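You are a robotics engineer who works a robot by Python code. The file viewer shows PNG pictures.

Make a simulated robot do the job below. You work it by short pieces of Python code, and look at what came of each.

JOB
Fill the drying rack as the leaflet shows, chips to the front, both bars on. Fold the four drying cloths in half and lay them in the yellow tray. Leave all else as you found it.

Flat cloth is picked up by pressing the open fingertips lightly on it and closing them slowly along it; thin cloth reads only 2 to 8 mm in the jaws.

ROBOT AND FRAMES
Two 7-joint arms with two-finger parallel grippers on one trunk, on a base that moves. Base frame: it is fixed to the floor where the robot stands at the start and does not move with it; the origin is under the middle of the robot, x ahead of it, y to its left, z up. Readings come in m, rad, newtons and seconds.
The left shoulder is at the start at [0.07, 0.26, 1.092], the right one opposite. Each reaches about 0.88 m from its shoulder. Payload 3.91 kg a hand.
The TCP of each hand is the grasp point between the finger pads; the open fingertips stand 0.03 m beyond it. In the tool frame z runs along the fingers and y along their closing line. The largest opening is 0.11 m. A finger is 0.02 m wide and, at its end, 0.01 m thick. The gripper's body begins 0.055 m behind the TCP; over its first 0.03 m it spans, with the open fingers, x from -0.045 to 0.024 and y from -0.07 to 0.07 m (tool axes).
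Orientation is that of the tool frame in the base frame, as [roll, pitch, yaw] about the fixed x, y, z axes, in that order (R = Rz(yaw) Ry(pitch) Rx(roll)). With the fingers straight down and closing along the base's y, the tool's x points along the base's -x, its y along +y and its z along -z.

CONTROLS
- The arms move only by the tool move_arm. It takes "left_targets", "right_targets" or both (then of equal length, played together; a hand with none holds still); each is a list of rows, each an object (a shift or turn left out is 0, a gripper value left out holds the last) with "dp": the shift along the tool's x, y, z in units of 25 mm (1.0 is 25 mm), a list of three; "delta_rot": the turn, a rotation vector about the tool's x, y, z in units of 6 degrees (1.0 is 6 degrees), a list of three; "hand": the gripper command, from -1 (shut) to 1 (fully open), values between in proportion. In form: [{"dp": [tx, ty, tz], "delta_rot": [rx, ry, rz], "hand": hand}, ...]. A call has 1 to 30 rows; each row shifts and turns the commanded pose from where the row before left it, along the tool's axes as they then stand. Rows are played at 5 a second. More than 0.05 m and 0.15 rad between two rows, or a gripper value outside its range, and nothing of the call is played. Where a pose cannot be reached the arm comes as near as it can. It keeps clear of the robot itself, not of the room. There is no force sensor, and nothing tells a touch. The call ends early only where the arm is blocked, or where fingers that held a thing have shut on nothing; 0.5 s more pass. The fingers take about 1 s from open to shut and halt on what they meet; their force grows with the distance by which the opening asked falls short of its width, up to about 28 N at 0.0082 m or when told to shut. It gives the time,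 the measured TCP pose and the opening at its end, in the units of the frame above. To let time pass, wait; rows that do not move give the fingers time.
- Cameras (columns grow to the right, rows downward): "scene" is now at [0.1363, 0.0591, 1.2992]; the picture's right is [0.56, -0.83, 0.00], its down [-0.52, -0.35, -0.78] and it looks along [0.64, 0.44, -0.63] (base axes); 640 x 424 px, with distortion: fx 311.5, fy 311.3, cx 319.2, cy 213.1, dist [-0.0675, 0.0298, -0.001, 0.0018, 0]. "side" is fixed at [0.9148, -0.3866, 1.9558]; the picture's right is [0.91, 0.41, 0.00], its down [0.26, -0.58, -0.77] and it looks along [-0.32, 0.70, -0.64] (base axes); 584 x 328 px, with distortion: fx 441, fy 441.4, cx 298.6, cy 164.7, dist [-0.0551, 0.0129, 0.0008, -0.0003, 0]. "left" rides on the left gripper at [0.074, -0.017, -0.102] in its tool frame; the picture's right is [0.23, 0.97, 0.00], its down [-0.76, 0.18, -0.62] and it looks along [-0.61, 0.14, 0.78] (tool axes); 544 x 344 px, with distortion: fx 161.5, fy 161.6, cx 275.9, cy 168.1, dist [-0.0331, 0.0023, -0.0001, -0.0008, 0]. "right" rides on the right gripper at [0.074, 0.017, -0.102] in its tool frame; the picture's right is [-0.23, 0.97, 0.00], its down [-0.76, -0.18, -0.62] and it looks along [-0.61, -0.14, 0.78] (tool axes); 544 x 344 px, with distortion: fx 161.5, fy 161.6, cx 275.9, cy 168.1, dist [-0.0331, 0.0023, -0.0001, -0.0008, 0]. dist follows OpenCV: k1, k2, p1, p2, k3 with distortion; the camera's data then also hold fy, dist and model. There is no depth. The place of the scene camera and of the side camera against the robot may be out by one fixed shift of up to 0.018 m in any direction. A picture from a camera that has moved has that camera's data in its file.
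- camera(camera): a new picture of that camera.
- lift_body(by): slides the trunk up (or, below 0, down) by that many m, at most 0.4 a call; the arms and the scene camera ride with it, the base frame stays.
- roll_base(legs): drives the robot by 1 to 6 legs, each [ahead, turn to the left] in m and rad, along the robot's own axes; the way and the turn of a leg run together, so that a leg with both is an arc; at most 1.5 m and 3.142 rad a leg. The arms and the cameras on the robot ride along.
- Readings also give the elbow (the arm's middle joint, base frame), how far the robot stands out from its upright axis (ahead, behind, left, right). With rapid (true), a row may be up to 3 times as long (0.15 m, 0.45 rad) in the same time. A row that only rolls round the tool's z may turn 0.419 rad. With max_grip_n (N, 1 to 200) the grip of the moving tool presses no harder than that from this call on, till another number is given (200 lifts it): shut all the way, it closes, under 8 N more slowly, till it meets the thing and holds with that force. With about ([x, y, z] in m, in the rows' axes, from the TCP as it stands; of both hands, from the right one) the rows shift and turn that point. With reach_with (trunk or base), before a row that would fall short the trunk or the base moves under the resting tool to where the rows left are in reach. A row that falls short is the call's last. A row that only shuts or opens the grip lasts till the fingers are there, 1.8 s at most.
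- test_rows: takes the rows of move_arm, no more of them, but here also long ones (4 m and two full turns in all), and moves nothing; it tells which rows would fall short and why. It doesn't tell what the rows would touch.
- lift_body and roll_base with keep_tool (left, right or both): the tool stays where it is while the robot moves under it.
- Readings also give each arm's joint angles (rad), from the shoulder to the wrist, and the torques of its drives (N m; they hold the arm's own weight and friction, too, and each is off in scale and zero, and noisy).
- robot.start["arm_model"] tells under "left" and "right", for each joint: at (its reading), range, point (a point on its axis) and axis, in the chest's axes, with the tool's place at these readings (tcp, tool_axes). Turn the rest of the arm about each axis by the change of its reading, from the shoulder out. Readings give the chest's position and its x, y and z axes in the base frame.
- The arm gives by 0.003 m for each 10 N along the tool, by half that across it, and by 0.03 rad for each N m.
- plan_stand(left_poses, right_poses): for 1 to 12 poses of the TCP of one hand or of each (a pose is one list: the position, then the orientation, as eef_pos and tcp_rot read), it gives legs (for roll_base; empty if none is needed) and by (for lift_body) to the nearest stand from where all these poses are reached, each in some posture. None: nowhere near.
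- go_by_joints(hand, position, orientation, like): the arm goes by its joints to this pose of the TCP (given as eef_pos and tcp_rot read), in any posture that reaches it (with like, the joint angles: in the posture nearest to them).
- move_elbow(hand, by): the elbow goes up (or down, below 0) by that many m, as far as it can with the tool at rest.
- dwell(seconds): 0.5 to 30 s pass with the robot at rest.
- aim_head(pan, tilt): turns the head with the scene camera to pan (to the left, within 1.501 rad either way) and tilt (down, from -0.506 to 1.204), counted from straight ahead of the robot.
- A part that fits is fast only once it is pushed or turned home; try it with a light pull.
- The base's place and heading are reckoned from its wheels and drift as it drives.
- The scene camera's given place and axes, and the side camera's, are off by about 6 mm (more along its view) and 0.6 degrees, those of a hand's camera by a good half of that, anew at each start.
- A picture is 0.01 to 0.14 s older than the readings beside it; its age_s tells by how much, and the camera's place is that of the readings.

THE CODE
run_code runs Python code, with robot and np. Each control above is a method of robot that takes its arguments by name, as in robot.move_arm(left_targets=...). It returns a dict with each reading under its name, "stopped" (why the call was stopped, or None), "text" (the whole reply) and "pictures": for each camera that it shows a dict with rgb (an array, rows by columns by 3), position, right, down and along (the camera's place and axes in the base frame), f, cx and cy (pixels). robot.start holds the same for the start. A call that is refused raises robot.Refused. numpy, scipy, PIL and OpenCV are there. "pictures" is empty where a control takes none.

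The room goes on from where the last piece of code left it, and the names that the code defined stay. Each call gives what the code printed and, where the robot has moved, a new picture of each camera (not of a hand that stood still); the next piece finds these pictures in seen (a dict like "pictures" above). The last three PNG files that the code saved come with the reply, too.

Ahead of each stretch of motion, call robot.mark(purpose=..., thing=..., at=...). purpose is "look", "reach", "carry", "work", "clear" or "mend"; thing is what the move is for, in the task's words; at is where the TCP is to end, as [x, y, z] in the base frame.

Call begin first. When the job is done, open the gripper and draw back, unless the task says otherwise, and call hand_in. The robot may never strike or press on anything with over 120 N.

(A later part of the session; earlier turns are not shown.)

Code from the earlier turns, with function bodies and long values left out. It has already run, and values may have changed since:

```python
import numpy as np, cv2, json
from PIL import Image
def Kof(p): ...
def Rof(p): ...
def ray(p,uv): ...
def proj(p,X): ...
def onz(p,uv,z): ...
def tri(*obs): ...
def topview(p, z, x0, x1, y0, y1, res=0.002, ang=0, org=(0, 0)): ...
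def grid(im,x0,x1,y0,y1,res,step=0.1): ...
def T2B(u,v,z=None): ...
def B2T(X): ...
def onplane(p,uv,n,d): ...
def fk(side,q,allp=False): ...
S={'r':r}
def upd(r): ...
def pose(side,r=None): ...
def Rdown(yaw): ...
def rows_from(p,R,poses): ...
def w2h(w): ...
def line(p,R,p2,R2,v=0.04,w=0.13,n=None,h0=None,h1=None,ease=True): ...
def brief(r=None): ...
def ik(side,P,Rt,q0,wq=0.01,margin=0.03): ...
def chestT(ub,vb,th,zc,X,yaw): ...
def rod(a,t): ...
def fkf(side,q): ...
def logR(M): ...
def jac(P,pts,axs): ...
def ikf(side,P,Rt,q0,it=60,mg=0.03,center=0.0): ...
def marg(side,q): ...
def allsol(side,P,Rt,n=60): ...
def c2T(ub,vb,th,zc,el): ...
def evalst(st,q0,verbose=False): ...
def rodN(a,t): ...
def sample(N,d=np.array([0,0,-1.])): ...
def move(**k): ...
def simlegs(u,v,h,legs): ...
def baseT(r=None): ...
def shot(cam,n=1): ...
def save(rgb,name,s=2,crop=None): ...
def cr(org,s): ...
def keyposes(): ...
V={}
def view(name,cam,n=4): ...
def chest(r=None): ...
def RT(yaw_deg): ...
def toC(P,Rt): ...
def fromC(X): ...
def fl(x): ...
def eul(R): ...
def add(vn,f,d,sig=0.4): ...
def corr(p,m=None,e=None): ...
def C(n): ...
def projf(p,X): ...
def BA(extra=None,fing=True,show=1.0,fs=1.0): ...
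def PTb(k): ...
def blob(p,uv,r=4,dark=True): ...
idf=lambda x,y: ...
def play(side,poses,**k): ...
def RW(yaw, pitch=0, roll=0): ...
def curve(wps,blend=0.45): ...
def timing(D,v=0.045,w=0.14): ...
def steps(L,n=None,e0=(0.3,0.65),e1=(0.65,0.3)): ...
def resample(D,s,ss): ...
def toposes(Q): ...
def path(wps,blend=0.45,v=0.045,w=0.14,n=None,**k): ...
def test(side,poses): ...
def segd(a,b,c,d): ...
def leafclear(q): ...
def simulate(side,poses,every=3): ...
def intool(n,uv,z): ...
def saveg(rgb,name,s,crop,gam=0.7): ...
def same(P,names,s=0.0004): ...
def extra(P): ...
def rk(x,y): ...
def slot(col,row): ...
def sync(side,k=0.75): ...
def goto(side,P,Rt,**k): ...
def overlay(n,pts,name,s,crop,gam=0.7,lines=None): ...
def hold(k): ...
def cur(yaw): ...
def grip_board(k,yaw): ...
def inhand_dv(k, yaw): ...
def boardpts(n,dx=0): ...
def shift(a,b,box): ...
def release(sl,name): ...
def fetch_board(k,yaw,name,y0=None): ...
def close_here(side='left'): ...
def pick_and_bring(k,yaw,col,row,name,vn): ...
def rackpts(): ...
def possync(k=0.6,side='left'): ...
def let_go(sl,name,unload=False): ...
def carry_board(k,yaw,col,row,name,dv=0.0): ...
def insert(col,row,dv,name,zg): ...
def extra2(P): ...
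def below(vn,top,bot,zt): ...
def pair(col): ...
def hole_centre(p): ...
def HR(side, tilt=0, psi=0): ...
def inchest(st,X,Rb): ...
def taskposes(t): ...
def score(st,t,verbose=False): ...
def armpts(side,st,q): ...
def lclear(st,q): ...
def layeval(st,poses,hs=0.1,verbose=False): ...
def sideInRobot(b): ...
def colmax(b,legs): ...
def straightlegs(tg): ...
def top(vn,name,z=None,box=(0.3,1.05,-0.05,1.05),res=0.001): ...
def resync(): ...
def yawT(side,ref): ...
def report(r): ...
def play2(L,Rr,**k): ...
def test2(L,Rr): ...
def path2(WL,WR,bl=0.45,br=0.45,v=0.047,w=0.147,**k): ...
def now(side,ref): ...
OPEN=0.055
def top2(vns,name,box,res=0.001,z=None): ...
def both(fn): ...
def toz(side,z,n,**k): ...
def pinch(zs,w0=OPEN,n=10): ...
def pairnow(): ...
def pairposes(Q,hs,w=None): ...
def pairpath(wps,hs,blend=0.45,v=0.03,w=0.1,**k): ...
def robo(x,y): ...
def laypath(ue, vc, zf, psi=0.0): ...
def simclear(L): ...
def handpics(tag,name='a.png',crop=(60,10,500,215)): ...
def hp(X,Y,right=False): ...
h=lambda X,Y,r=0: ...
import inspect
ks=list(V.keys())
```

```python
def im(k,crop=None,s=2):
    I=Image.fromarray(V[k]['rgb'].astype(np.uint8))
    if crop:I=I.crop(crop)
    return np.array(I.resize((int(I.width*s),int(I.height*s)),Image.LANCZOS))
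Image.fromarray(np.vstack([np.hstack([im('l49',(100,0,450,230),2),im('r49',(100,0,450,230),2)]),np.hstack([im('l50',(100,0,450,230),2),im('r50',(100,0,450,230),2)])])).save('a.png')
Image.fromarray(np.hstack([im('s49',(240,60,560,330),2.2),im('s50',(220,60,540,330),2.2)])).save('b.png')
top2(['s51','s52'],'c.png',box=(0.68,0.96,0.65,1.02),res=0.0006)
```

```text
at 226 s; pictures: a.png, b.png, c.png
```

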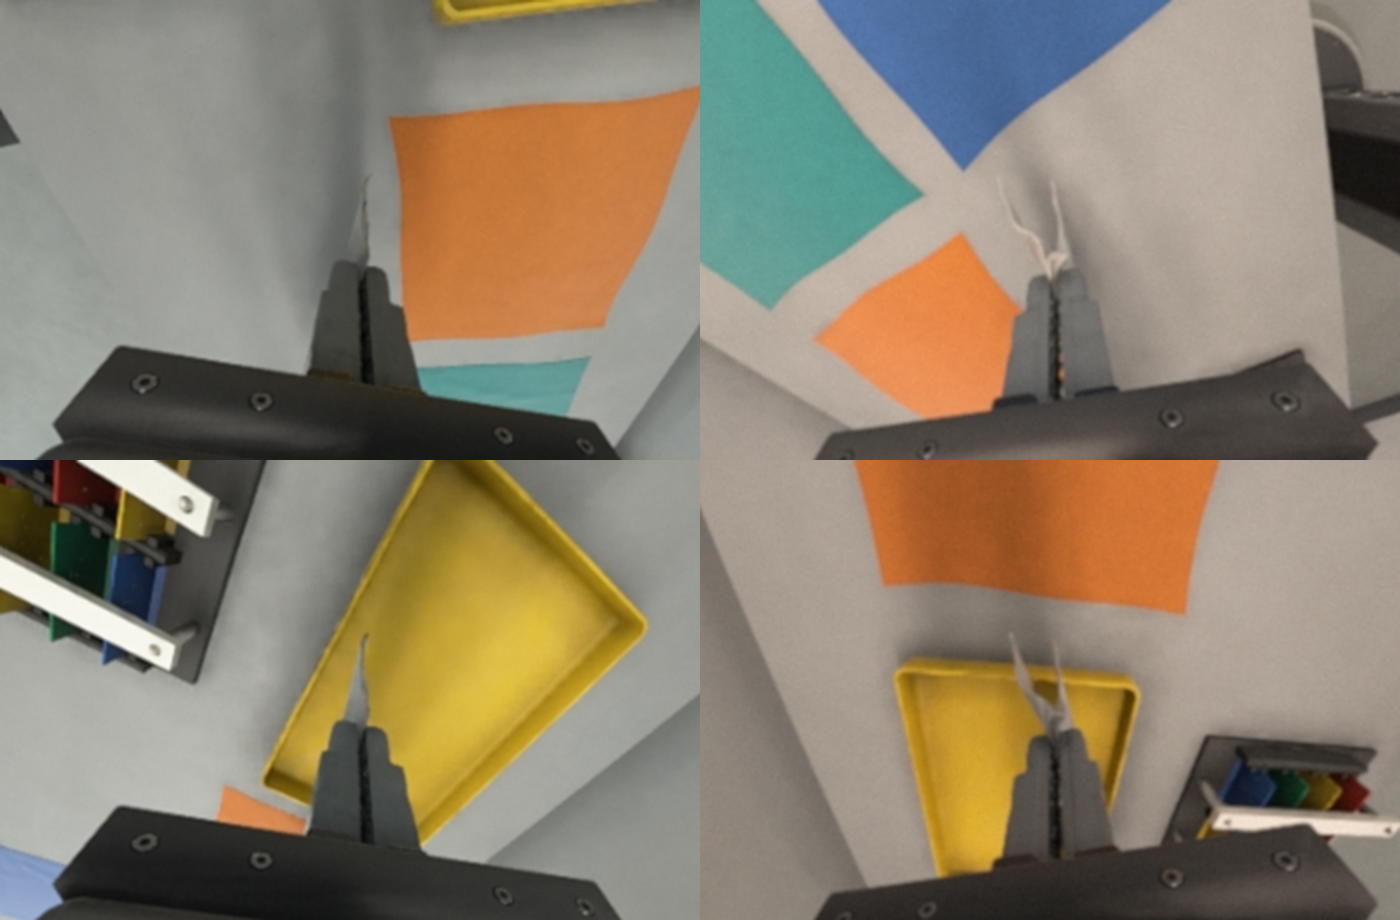

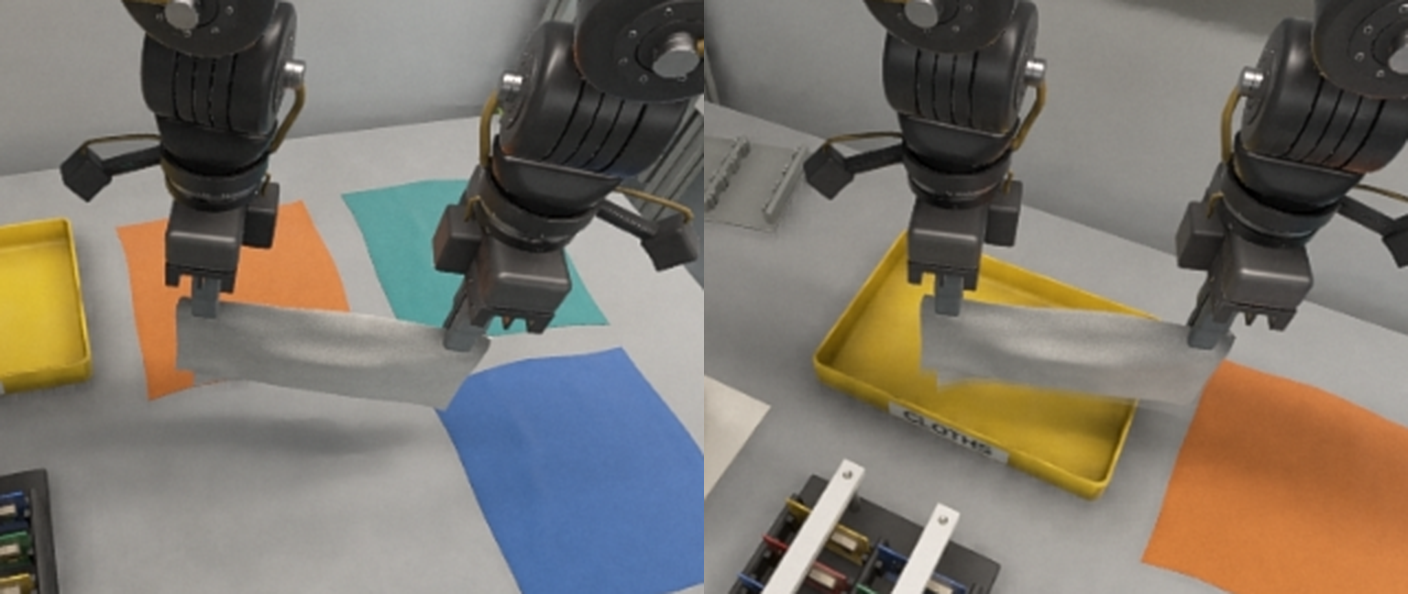

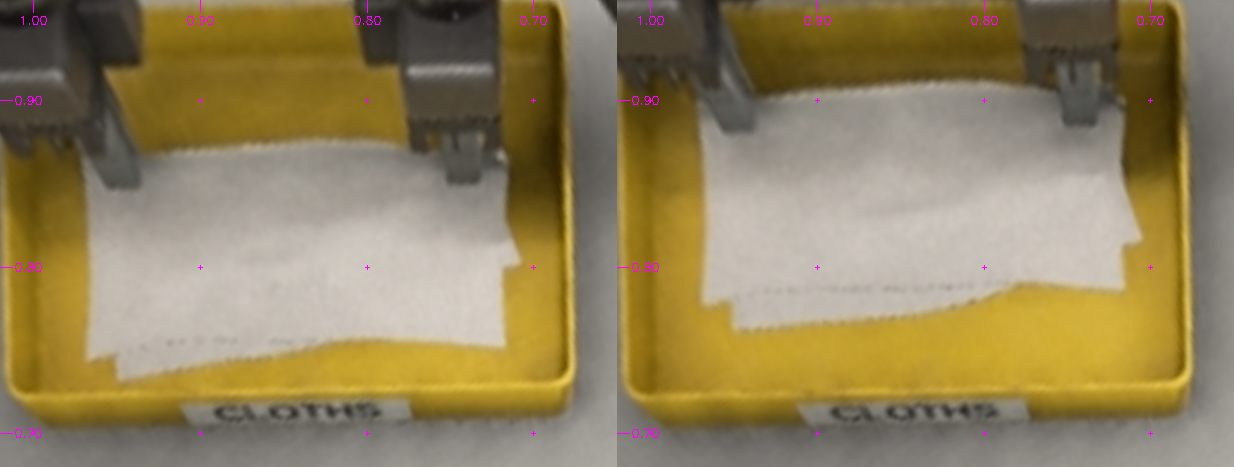

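```python
top2(['l47','l48'],'a.png',box=(0.35,0.68,0.5,0.68),res=0.0005)
top2(['r47','r48'],'b.png',box=(0.35,0.68,0.31,0.49),res=0.0005)
top2(['s46','s48'],'c.png',box=(0.35,0.68,0.33,0.66),res=0.0005)
```

```text
at 226 s; pictures: a.png, b.png, c.png
```

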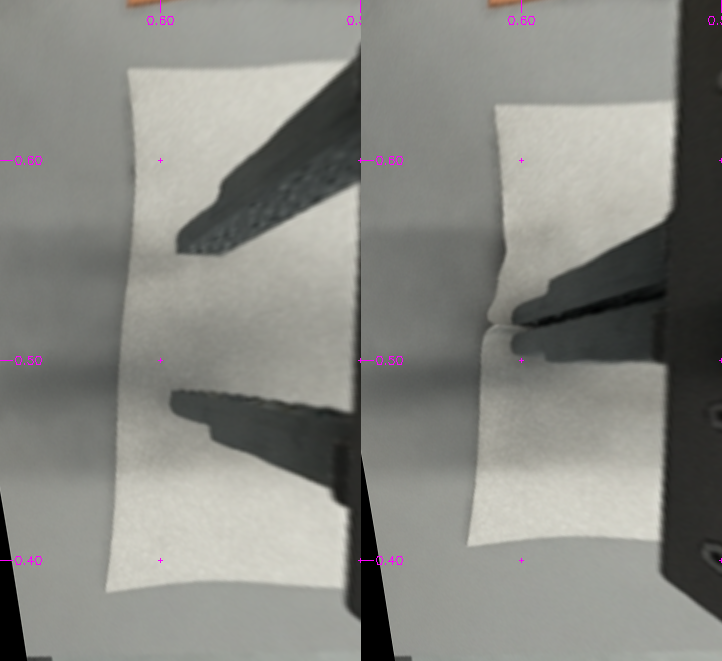

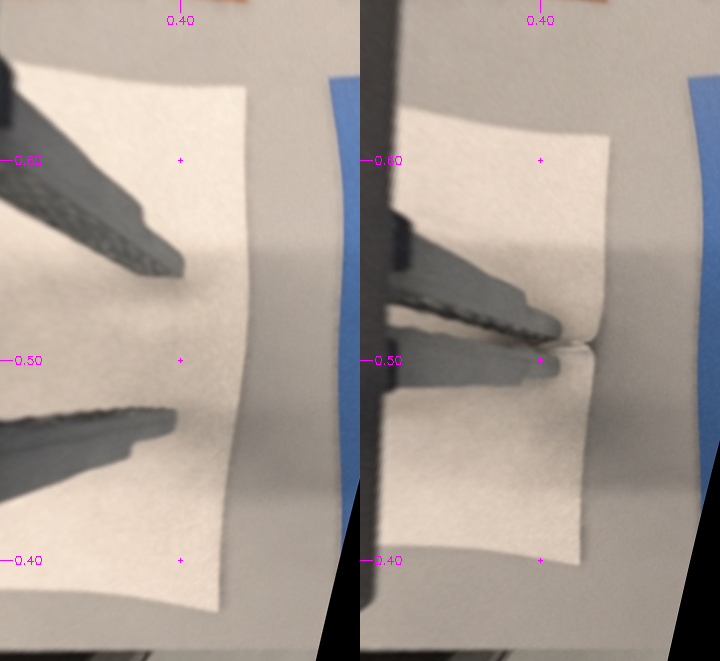

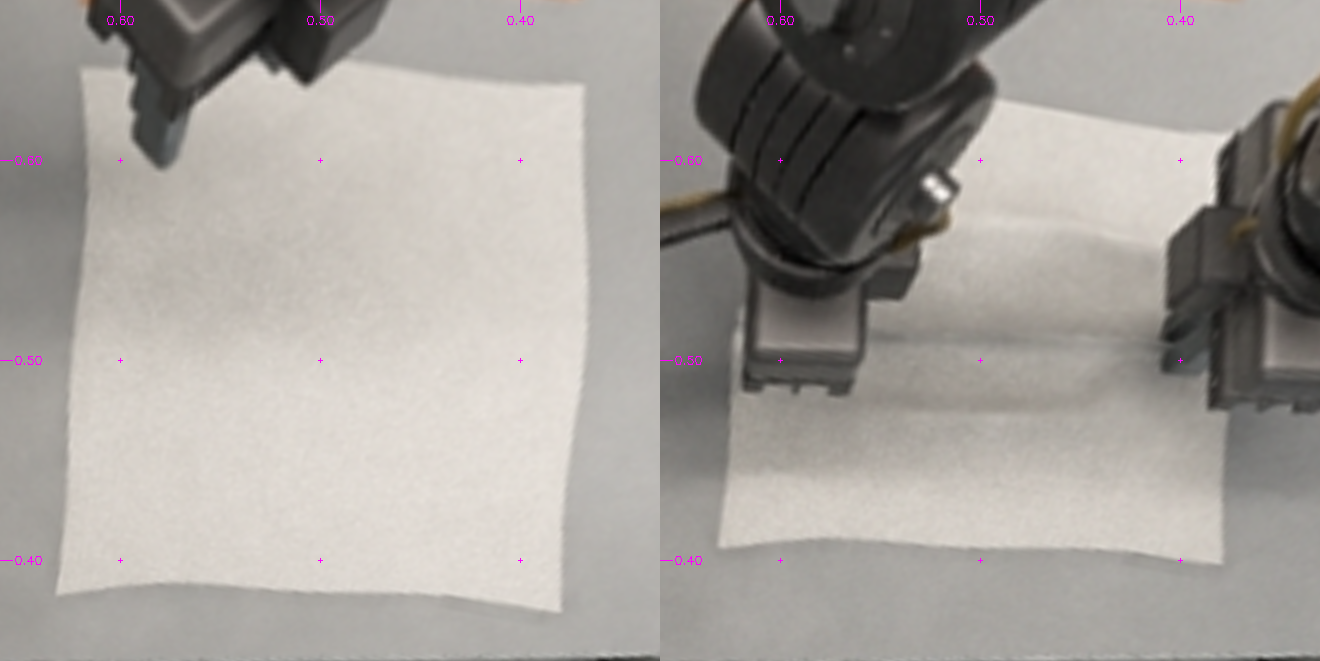

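```python
def tipw(u,v,z,psi,tilt):
    t=np.radians(tilt);return [u-0.03*np.sin(t),v,z+0.03*np.cos(t),psi,tilt,0]
def along(vc,psi,u):  # keep to the tray's own long axis
    return vc+(u-0.815)*np.tan(np.radians(psi))
def rimway(vc,psi,zf,ue=0.865,du=0.0,te=-10):
    P=[(0.677+du,0.995,-20),(0.679+du,0.945,-20),(0.72+du,0.925,-20),(0.765+du,0.89,-18),(0.805+du,max(0.862,zf+0.03),-15),(ue-0.02,zf+0.019,te-1),(ue,zf+0.010,te)]
    return [tipw(u,along(vc,psi,u),z,psi,t) for u,z,t in P]
c,hs=pairnow();print(c,hs)
W=rimway(0.836,1.3,0.823)
back=[c,tipw(0.835,0.836,0.905,1.3,-4),tipw(0.76,0.835,0.985,1.3,-12),W[0]]
L,R_=pairpath(back,hs,v=0.03,w=0.1);test2(L,R_);print(simclear(L))
L2,R2=pairpath(W,hs,v=0.016,w=0.1);print(len(L2));print(simclear(L+L2)[len(L):])
L3,R3=pairpath(back+W[1:],hs,v=0.03,w=0.1);test2(L3,R3)
```

```text
[np.float64(0.886), np.float64(0.8370000000000002), np.float64(0.863), np.float64(1.2999999999999137), 0, 0] 0.10034636266452329
12 every row is in reach
[0.146, 0.157, 0.173, 0.188, 0.202, 0.214, 0.198, 0.179, 0.158, 0.138, 0.126, 0.12]
19
[0.12, 0.122, 0.126, 0.133, 0.144, 0.156, 0.169, 0.182, 0.188, 0.184, 0.18, 0.176, 0.171, 0.165, 0.159, 0.154, 0.149, 0.145, 0.147]
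20 every row is in reach
at 226 s; pictures: scene, side
```

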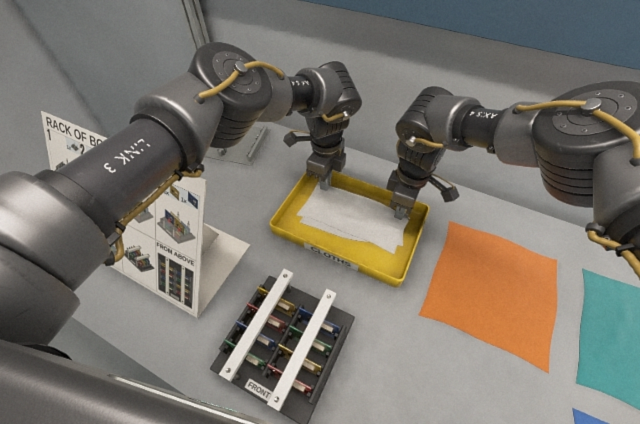

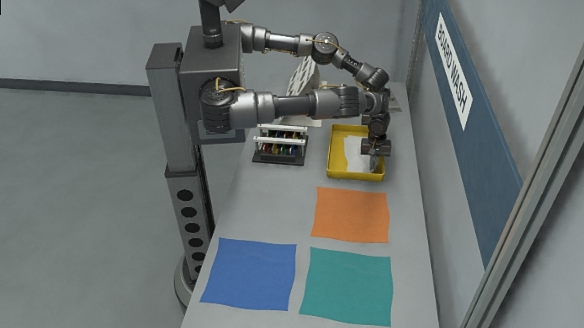

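```python
robot.mark(purpose='mend',thing='white drying cloth',at=[float(x) for x in L[-1][0]])
L,R_=pairpath(back,hs,v=0.026,w=0.1)
play2(L,R_)
view('s101','scene');handpics('101','a.png')
Image.fromarray(im('s101',(220,100,500,330),4)).save('b.png')
```

```text
left T [0.6854 0.9327 1.023 ] err [ 0.4 -0.5 -0.2] mrad [-3. -1. -2.] w 0.0023 q [1.906, 0.302, -2.089, 1.752, -1.25, 0.565, 1.15] elb [0.61 1.09 1.37]
right T [0.6897 0.7318 1.0237] err [ 0.2 -0.7  0.5] mrad [-2.  1. -4.] w 0.0029 q [1.792, 0.096, -1.848, 1.738, -1.176, 0.511, 1.89] elb [0.77 0.5  1.34]
zc 1.2625 t 229.0
at 230 s; pictures: scene, right, left, side, a.png, b.png
```

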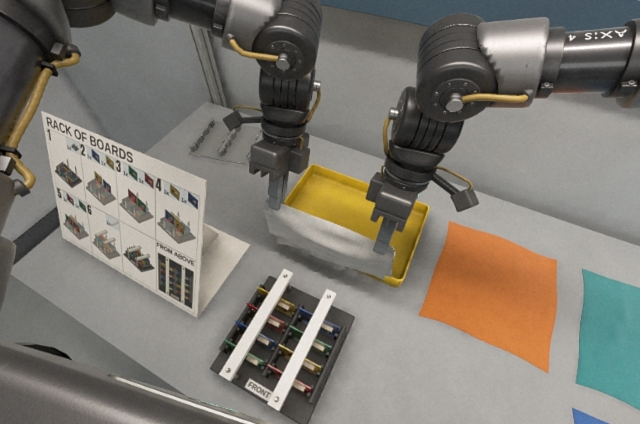

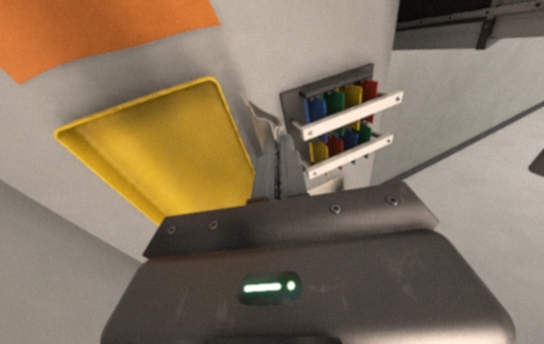

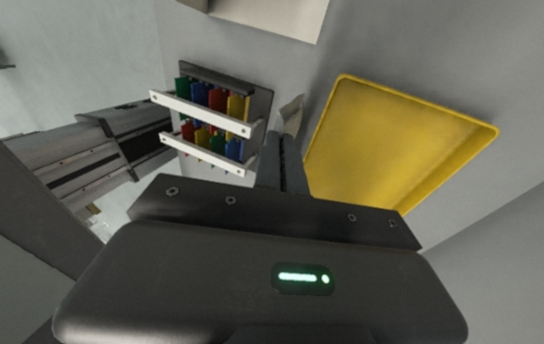

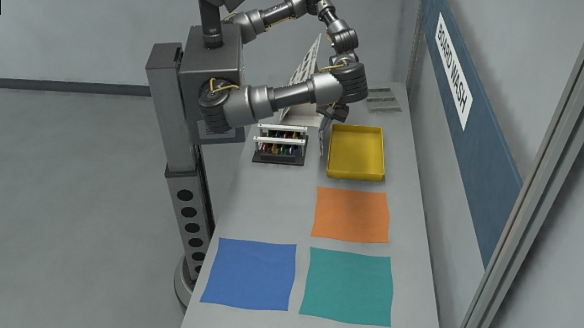

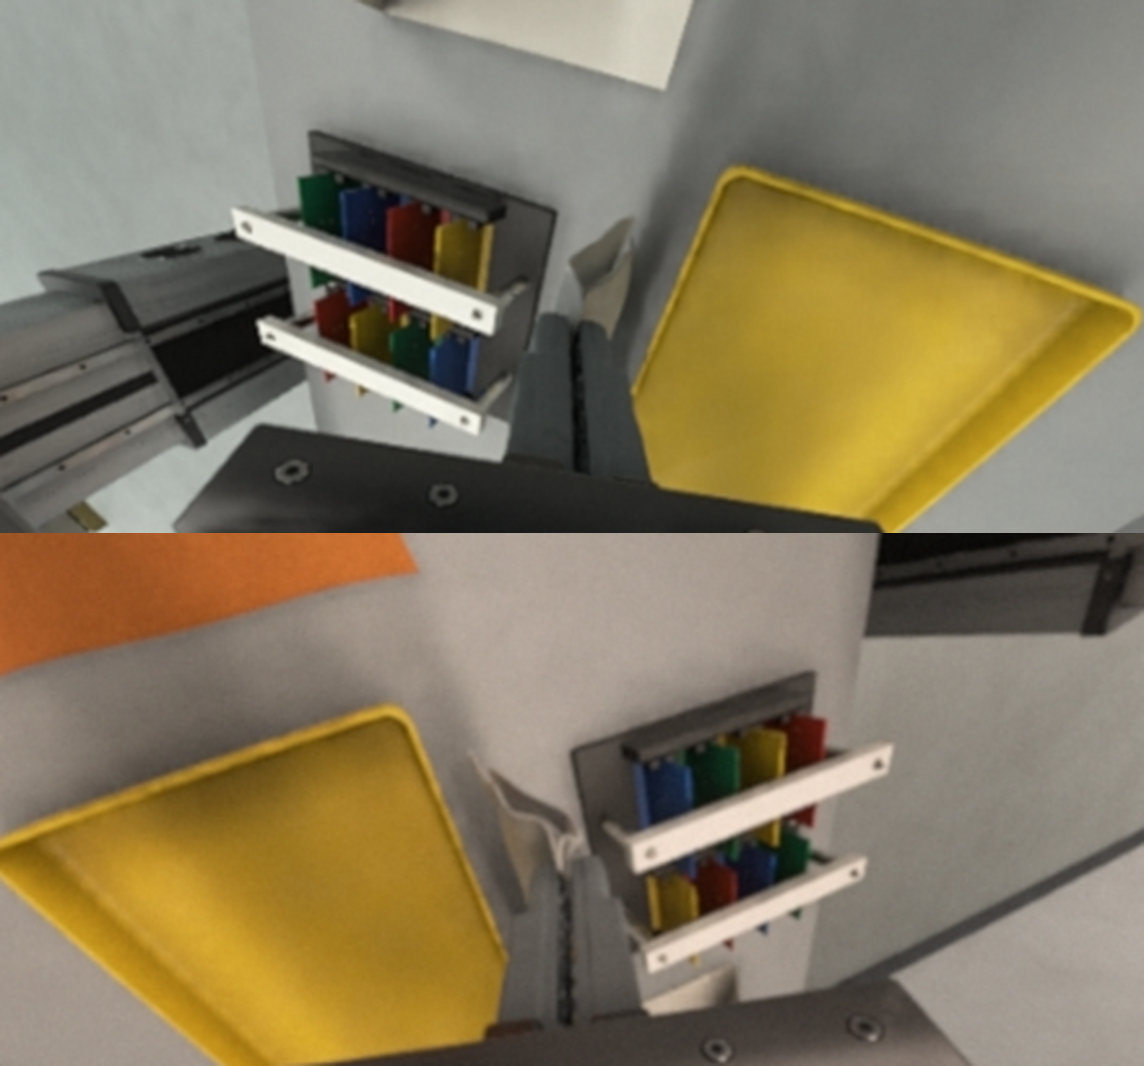

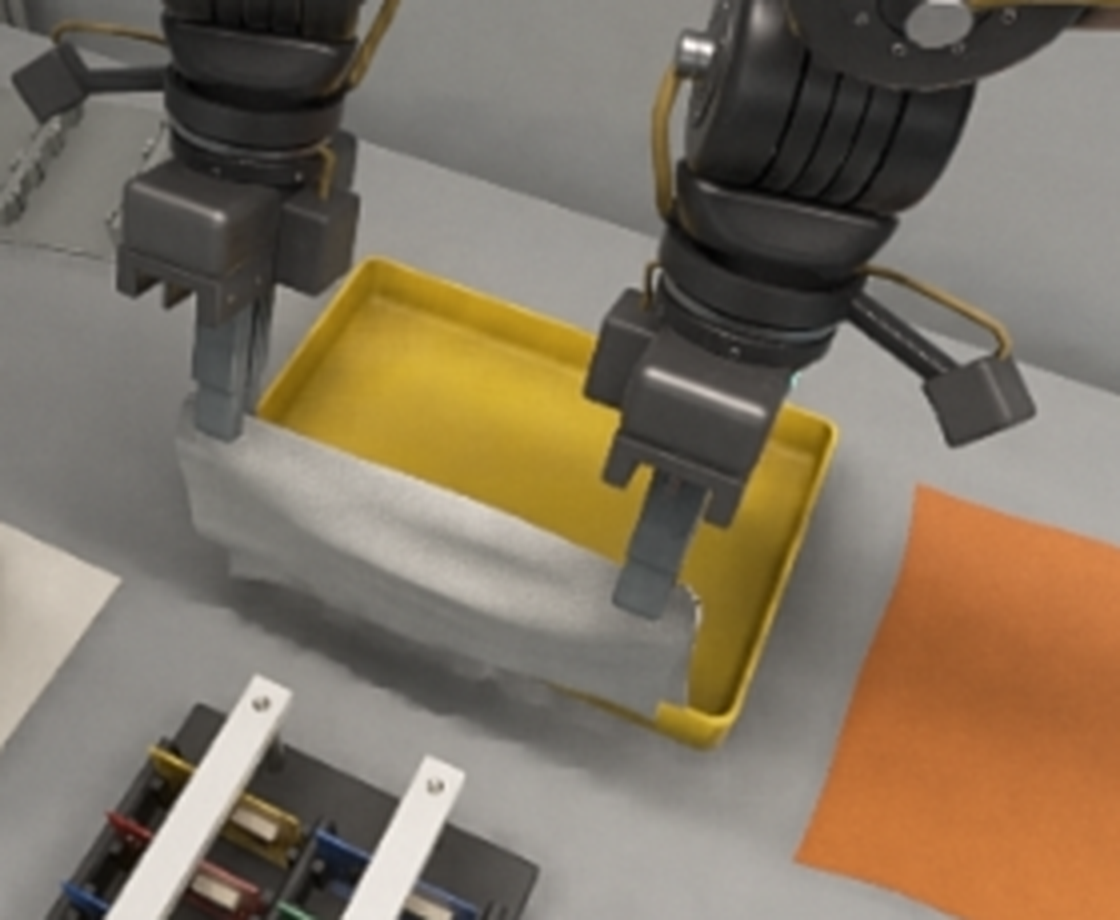

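```python
c,hs=pairnow();c[4]=-20
W=rimway(0.836,1.3,0.823,ue=0.868)
L2,R2=pairpath([c]+W[1:],hs,v=0.016,w=0.1)
robot.mark(purpose='carry',thing='white drying cloth',at=[float(x) for x in L2[-1][0]])
play2(L2,R2)
view('s102','scene');handpics('102','b.png')
top('s102','a.png',box=(0.68,0.96,0.65,1.02),res=0.0005)
```

```text
left T [0.8652 0.9354 0.8657] err [-5.7 -2.2  3.2] mrad [-3.  9.  2.] w 0.0023 q [1.456, -0.195, -2.581, 0.452, -1.068, 0.894, 0.644] elb [0.66 0.92 1.19]
right T [0.8762 0.7366 0.8632] err [ 0.7 -0.3  0.7] mrad [-0.  0.  3.] w 0.0029 q [1.522, -0.169, -2.335, 0.757, -1.018, 0.651, 1.281] elb [0.74 0.59 1.22]
zc 1.2618 t 234.1
at 234 s; pictures: scene, right, left, side, b.png, a.png
```

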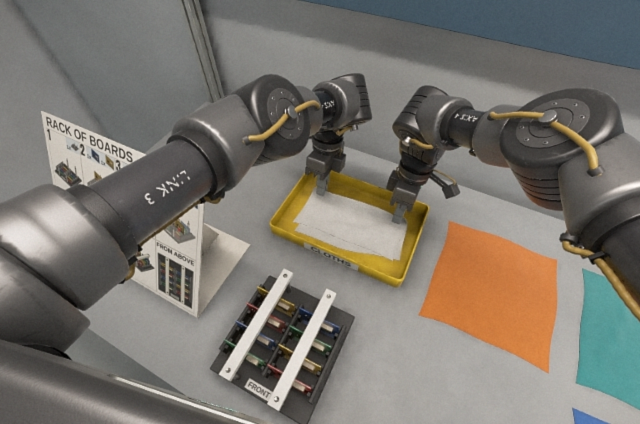

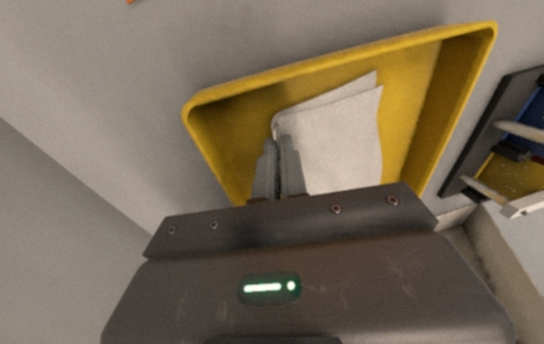

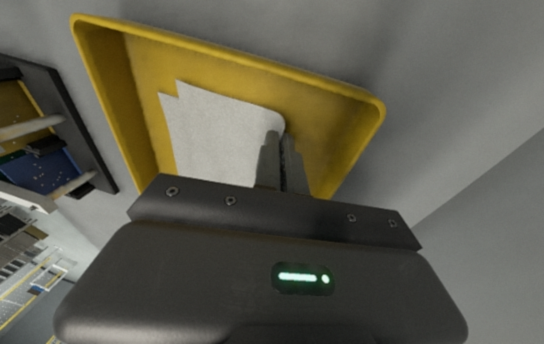

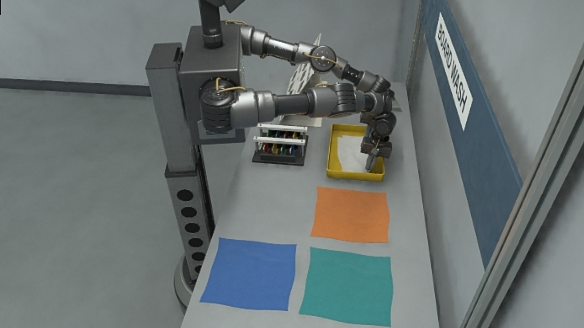

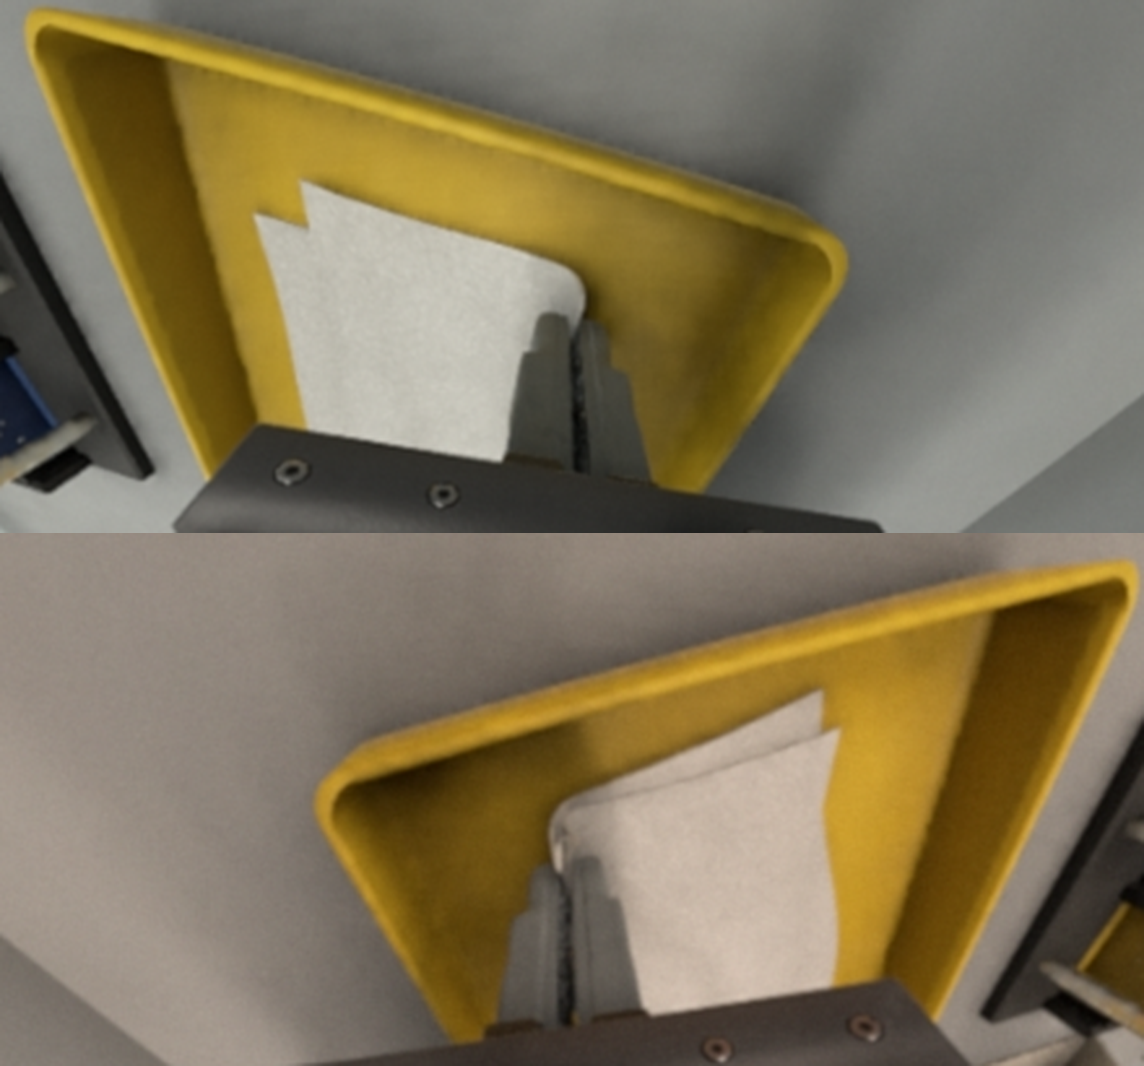

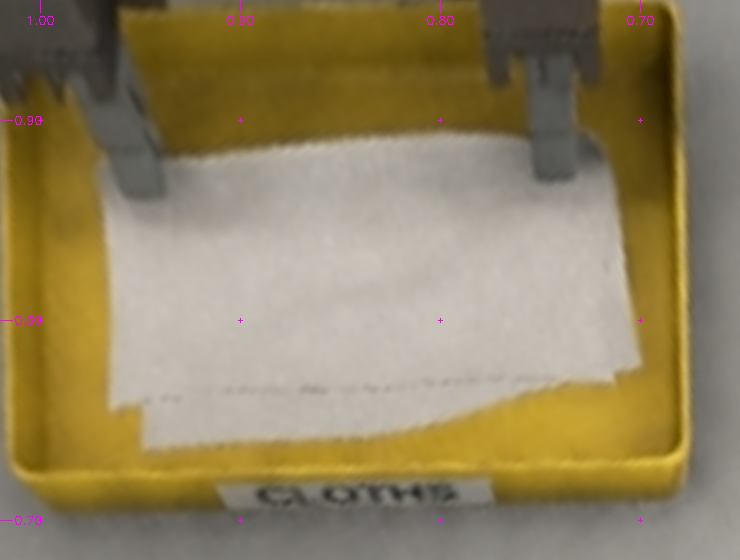

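```python
top('s102','a.png',box=(0.64,1.0,0.32,0.68),res=0.0005)
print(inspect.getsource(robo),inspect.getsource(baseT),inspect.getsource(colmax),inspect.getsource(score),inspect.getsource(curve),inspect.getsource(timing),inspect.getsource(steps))
print(baseT())
```

```text
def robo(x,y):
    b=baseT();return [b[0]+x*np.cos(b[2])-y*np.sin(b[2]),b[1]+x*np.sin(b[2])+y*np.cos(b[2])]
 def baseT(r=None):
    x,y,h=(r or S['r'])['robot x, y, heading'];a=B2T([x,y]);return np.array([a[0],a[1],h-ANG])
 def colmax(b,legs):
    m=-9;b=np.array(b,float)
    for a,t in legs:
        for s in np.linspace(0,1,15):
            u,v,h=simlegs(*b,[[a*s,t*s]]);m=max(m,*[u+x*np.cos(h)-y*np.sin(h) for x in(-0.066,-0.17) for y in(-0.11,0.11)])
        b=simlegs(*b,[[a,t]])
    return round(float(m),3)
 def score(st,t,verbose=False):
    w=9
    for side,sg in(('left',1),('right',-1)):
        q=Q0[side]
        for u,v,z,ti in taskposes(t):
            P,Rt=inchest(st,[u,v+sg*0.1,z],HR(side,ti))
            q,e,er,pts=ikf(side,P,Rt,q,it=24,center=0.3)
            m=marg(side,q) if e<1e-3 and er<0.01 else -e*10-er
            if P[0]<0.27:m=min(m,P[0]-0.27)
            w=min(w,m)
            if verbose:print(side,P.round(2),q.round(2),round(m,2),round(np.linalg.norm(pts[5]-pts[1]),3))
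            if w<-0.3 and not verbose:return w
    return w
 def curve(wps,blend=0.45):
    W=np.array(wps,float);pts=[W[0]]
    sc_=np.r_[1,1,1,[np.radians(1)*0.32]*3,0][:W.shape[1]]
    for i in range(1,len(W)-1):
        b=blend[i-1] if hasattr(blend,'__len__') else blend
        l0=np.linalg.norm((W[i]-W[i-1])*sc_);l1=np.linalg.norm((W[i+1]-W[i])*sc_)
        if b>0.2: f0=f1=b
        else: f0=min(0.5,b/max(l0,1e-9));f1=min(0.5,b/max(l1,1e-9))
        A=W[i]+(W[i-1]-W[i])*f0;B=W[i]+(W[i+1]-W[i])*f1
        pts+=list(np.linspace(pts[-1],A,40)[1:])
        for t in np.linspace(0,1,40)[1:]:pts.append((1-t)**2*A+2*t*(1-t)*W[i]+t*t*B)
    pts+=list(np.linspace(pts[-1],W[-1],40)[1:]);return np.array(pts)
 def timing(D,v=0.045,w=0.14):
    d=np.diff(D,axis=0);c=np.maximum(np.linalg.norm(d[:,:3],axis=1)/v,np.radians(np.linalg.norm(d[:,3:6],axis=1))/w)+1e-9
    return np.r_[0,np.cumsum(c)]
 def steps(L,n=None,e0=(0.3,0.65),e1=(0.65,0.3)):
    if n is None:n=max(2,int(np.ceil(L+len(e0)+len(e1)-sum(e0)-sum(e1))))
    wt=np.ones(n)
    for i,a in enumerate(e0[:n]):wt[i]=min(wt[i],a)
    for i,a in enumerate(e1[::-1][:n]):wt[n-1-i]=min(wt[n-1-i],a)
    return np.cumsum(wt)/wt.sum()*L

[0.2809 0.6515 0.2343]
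at 234 s; pictures: a.png
```

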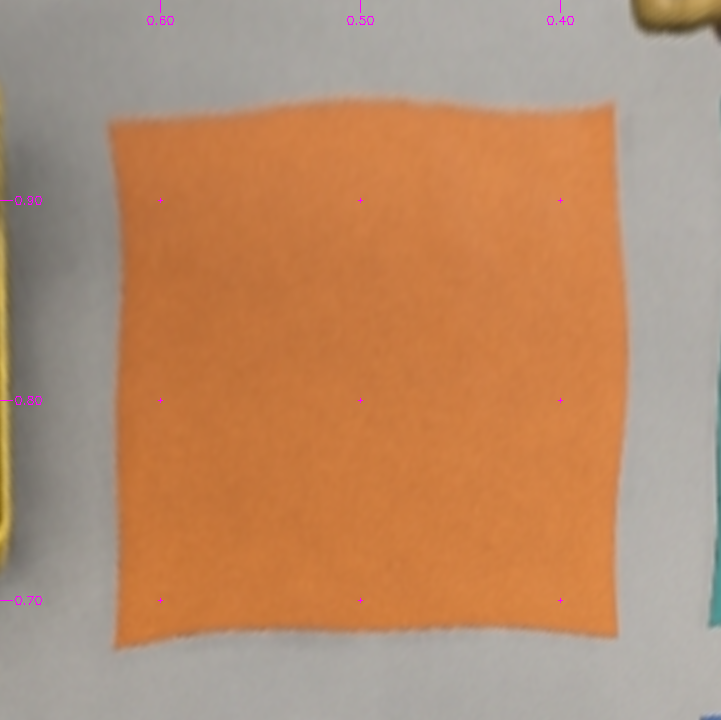

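```python
def rel2(uv,psi,st):
    # where a pair pose must be now, to be at uv,psi once the base stands at st (u,v,deg)
    h=np.radians(st[2]);d=np.array(uv)-np.array(st[:2]);x=d[0]*np.cos(h)+d[1]*np.sin(h);y=-d[0]*np.sin(h)+d[1]*np.cos(h)
    return robo(x,y),psi-st[2]+np.degrees(baseT()[2])
def relway(ue,vc,psi,zf,te,w=0.02):
    return [tipw(ue,vc,zf+0.010,psi,te)+[0.004],tipw(ue+0.002,vc,zf+0.012,psi,te+2)+[w],tipw(ue+0.012,vc,zf+0.024,psi,te*0.3)+[w],tipw(ue+0.017,vc,zf+0.045,psi,0)+[w]]
b=baseT();stO=(b[0],b[1],-15)
uv,ps=rel2((0.814,0.494),1.8,stO);print(uv,ps)
Wr=relway(0.866,0.837,1.3,0.823,-10)
Q=[Wr[0][:6]+[0.012],Wr[1],Wr[1]]
D=curve(Wr[1:]+[[0.87,0.83,0.94,4,0,0,0.035],[*uv,0.96,ps,0,0,OPEN]]);s=timing(D,0.022,0.1)
Q=np.vstack([Q,resample(D,s,steps(s[-1],e0=(0.3,0.45,0.6,0.8)))])
L,R_=pairposes(Q,0.1);ok=test2(L,R_);print(simclear(L));print(Q.round(3))
```

```text
[np.float64(0.8247073648743668), np.float64(0.7667591202037144)] 30.225129378038293
14 every row is in reach
[0.142, 0.143, 0.143, 0.143, 0.149, 0.154, 0.161, 0.169, 0.176, 0.18, 0.179, 0.178, 0.178, 0.178]
[[  0.871   0.837   0.863   1.3   -10.      0.      0.012]
 [  0.872   0.837   0.865   1.3    -8.      0.      0.02 ]
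 [  0.872   0.837   0.865   1.3    -8.      0.      0.02 ]
 [  0.875   0.837   0.869   1.3    -6.312   0.      0.02 ]
 [  0.878   0.837   0.876   1.3    -3.779   0.      0.02 ]
 [  0.881   0.837   0.888   1.3    -1.372   0.      0.02 ]
 [  0.88    0.836   0.905   1.846  -0.147   0.      0.023]
 [  0.874   0.832   0.926   3.275   0.      0.      0.03 ]
 [  0.864   0.82    0.94    7.995   0.      0.      0.037]
 [  0.853   0.807   0.947  13.623   0.      0.      0.042]
 [  0.844   0.793   0.952  19.251   0.      0.      0.047]
 [  0.834   0.78    0.956  24.879   0.      0.      0.051]
 [  0.828   0.771   0.959  28.537   0.      0.      0.054]
 [  0.825   0.767   0.96   30.225   0.      0.      0.055]]
at 234 s; pictures: scene, side
```

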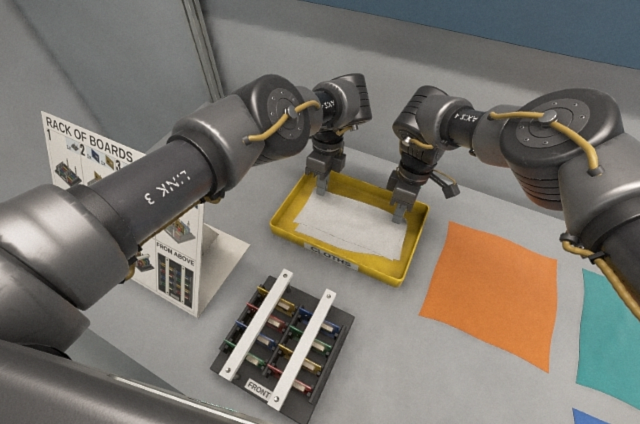

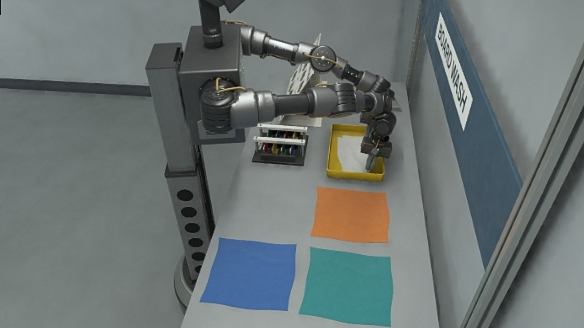

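```python
robot.mark(purpose='clear',thing='white drying cloth',at=[float(x) for x in L[-1][0]])
play2(L,R_)
view('s103','scene');handpics('103','b.png')
top('s103','a.png',box=(0.68,0.96,0.65,1.02),res=0.0005)
```

```text
left T [0.7688 0.8506 0.9637] err [-5.6 -2.5  3.7] mrad [-5. -2.  3.] w 0.0552 q [1.716, 0.152, -1.943, 1.607, -1.213, 0.129, 1.747] elb [0.64 1.04 1.31]
right T [0.8748 0.6791 0.9599] err [-0.2 -1.3 -0.1] mrad [ 5. -4.  2.] w 0.054 q [1.806, 0.112, -2.218, 1.4, -0.986, 0.328, 1.018] elb [0.77 0.49 1.33]
zc 1.2631 t 237.4
at 237 s; pictures: scene, right, left, side, b.png, a.png
```

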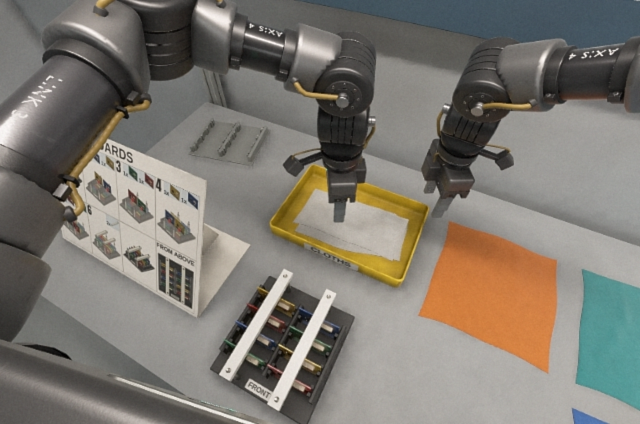

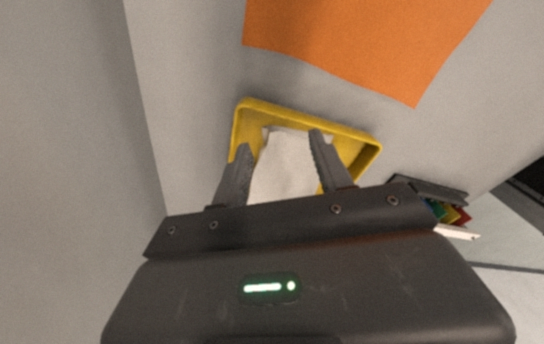

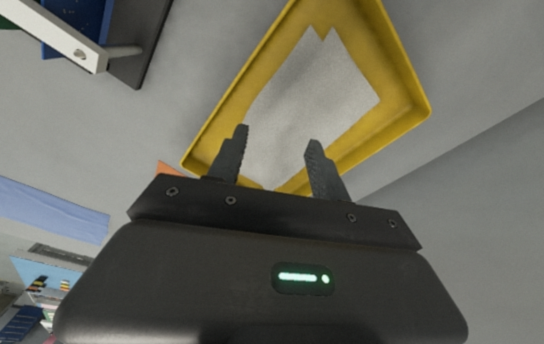

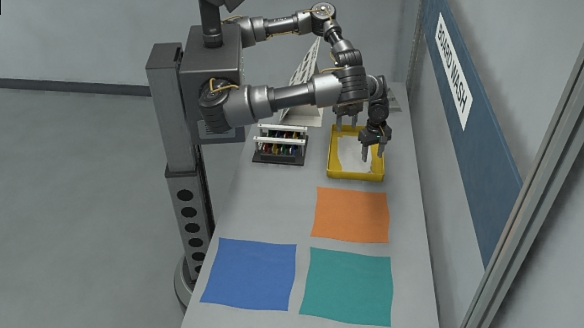

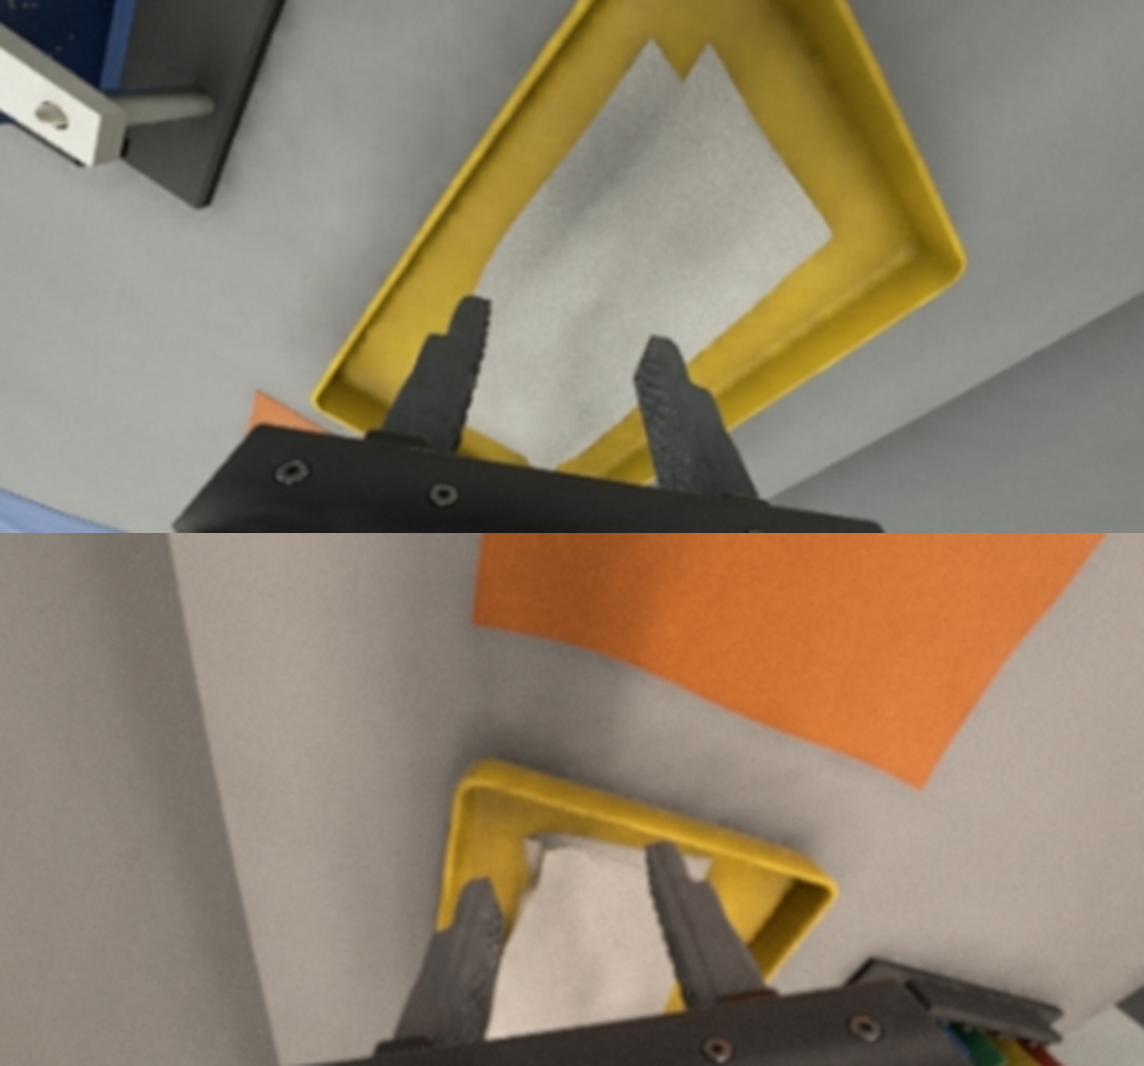

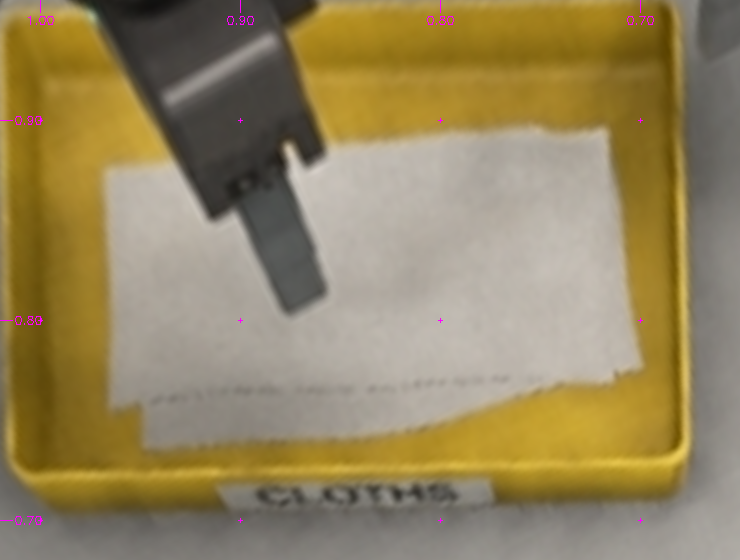

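```python
b=baseT();legs=[[0.0,float(np.radians(-15)-b[2])]];print(colmax(b,legs))
robot.mark(purpose='reach',thing='orange drying cloth',at=[float(x) for x in T2B(0.811,0.594,0.96)])
r=robot.roll_base(legs=legs);upd(r);resync();brief(S['r']);print(baseT(),np.degrees(baseT()[2]),r['stopped'])
view('s104','scene');view('l104','left',2);view('r104','right',2)
top2(['s104'],'a.png',box=(0.64,1.0,0.32,0.68),res=0.0005)
top2(['l104','r104'],'b.png',box=(0.64,1.0,0.32,0.68),res=0.0006)
print(pairnow())
```

```text
0.246
t 239.3 base [0.0679, 0.7053, 0.05] chest [0.0704, 0.7068, 1.263] head [0.251, 0.948]
left [0.589, 0.8121, 0.9634] T [0.8049 0.5988 0.9634] [-3.14, 0.005, 1.918] w 0.0552 q [1.714, 0.154, -1.941, 1.606, -1.213, 0.129, 1.744] elb [0.7815 0.8219 1.306 ]
right [0.6619, 0.6242, 0.9605] T [0.8183 0.3977 0.9605] [-3.136, 0.002, -1.227] w 0.054 q [1.808, 0.11, -2.217, 1.4, -0.988, 0.328, 1.019] elb [0.6381 0.2737 1.334 ]
[ 0.2757  0.6527 -0.2537] -14.535211024345884 None
([np.float64(0.8115857584292141), np.float64(0.49825262840739487), np.float64(0.9619500000000001), np.float64(3.8048749666222914), 0, 0], np.float64(0.10077303706845396))
at 239 s; pictures: scene, right, left, side, a.png, b.png
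```

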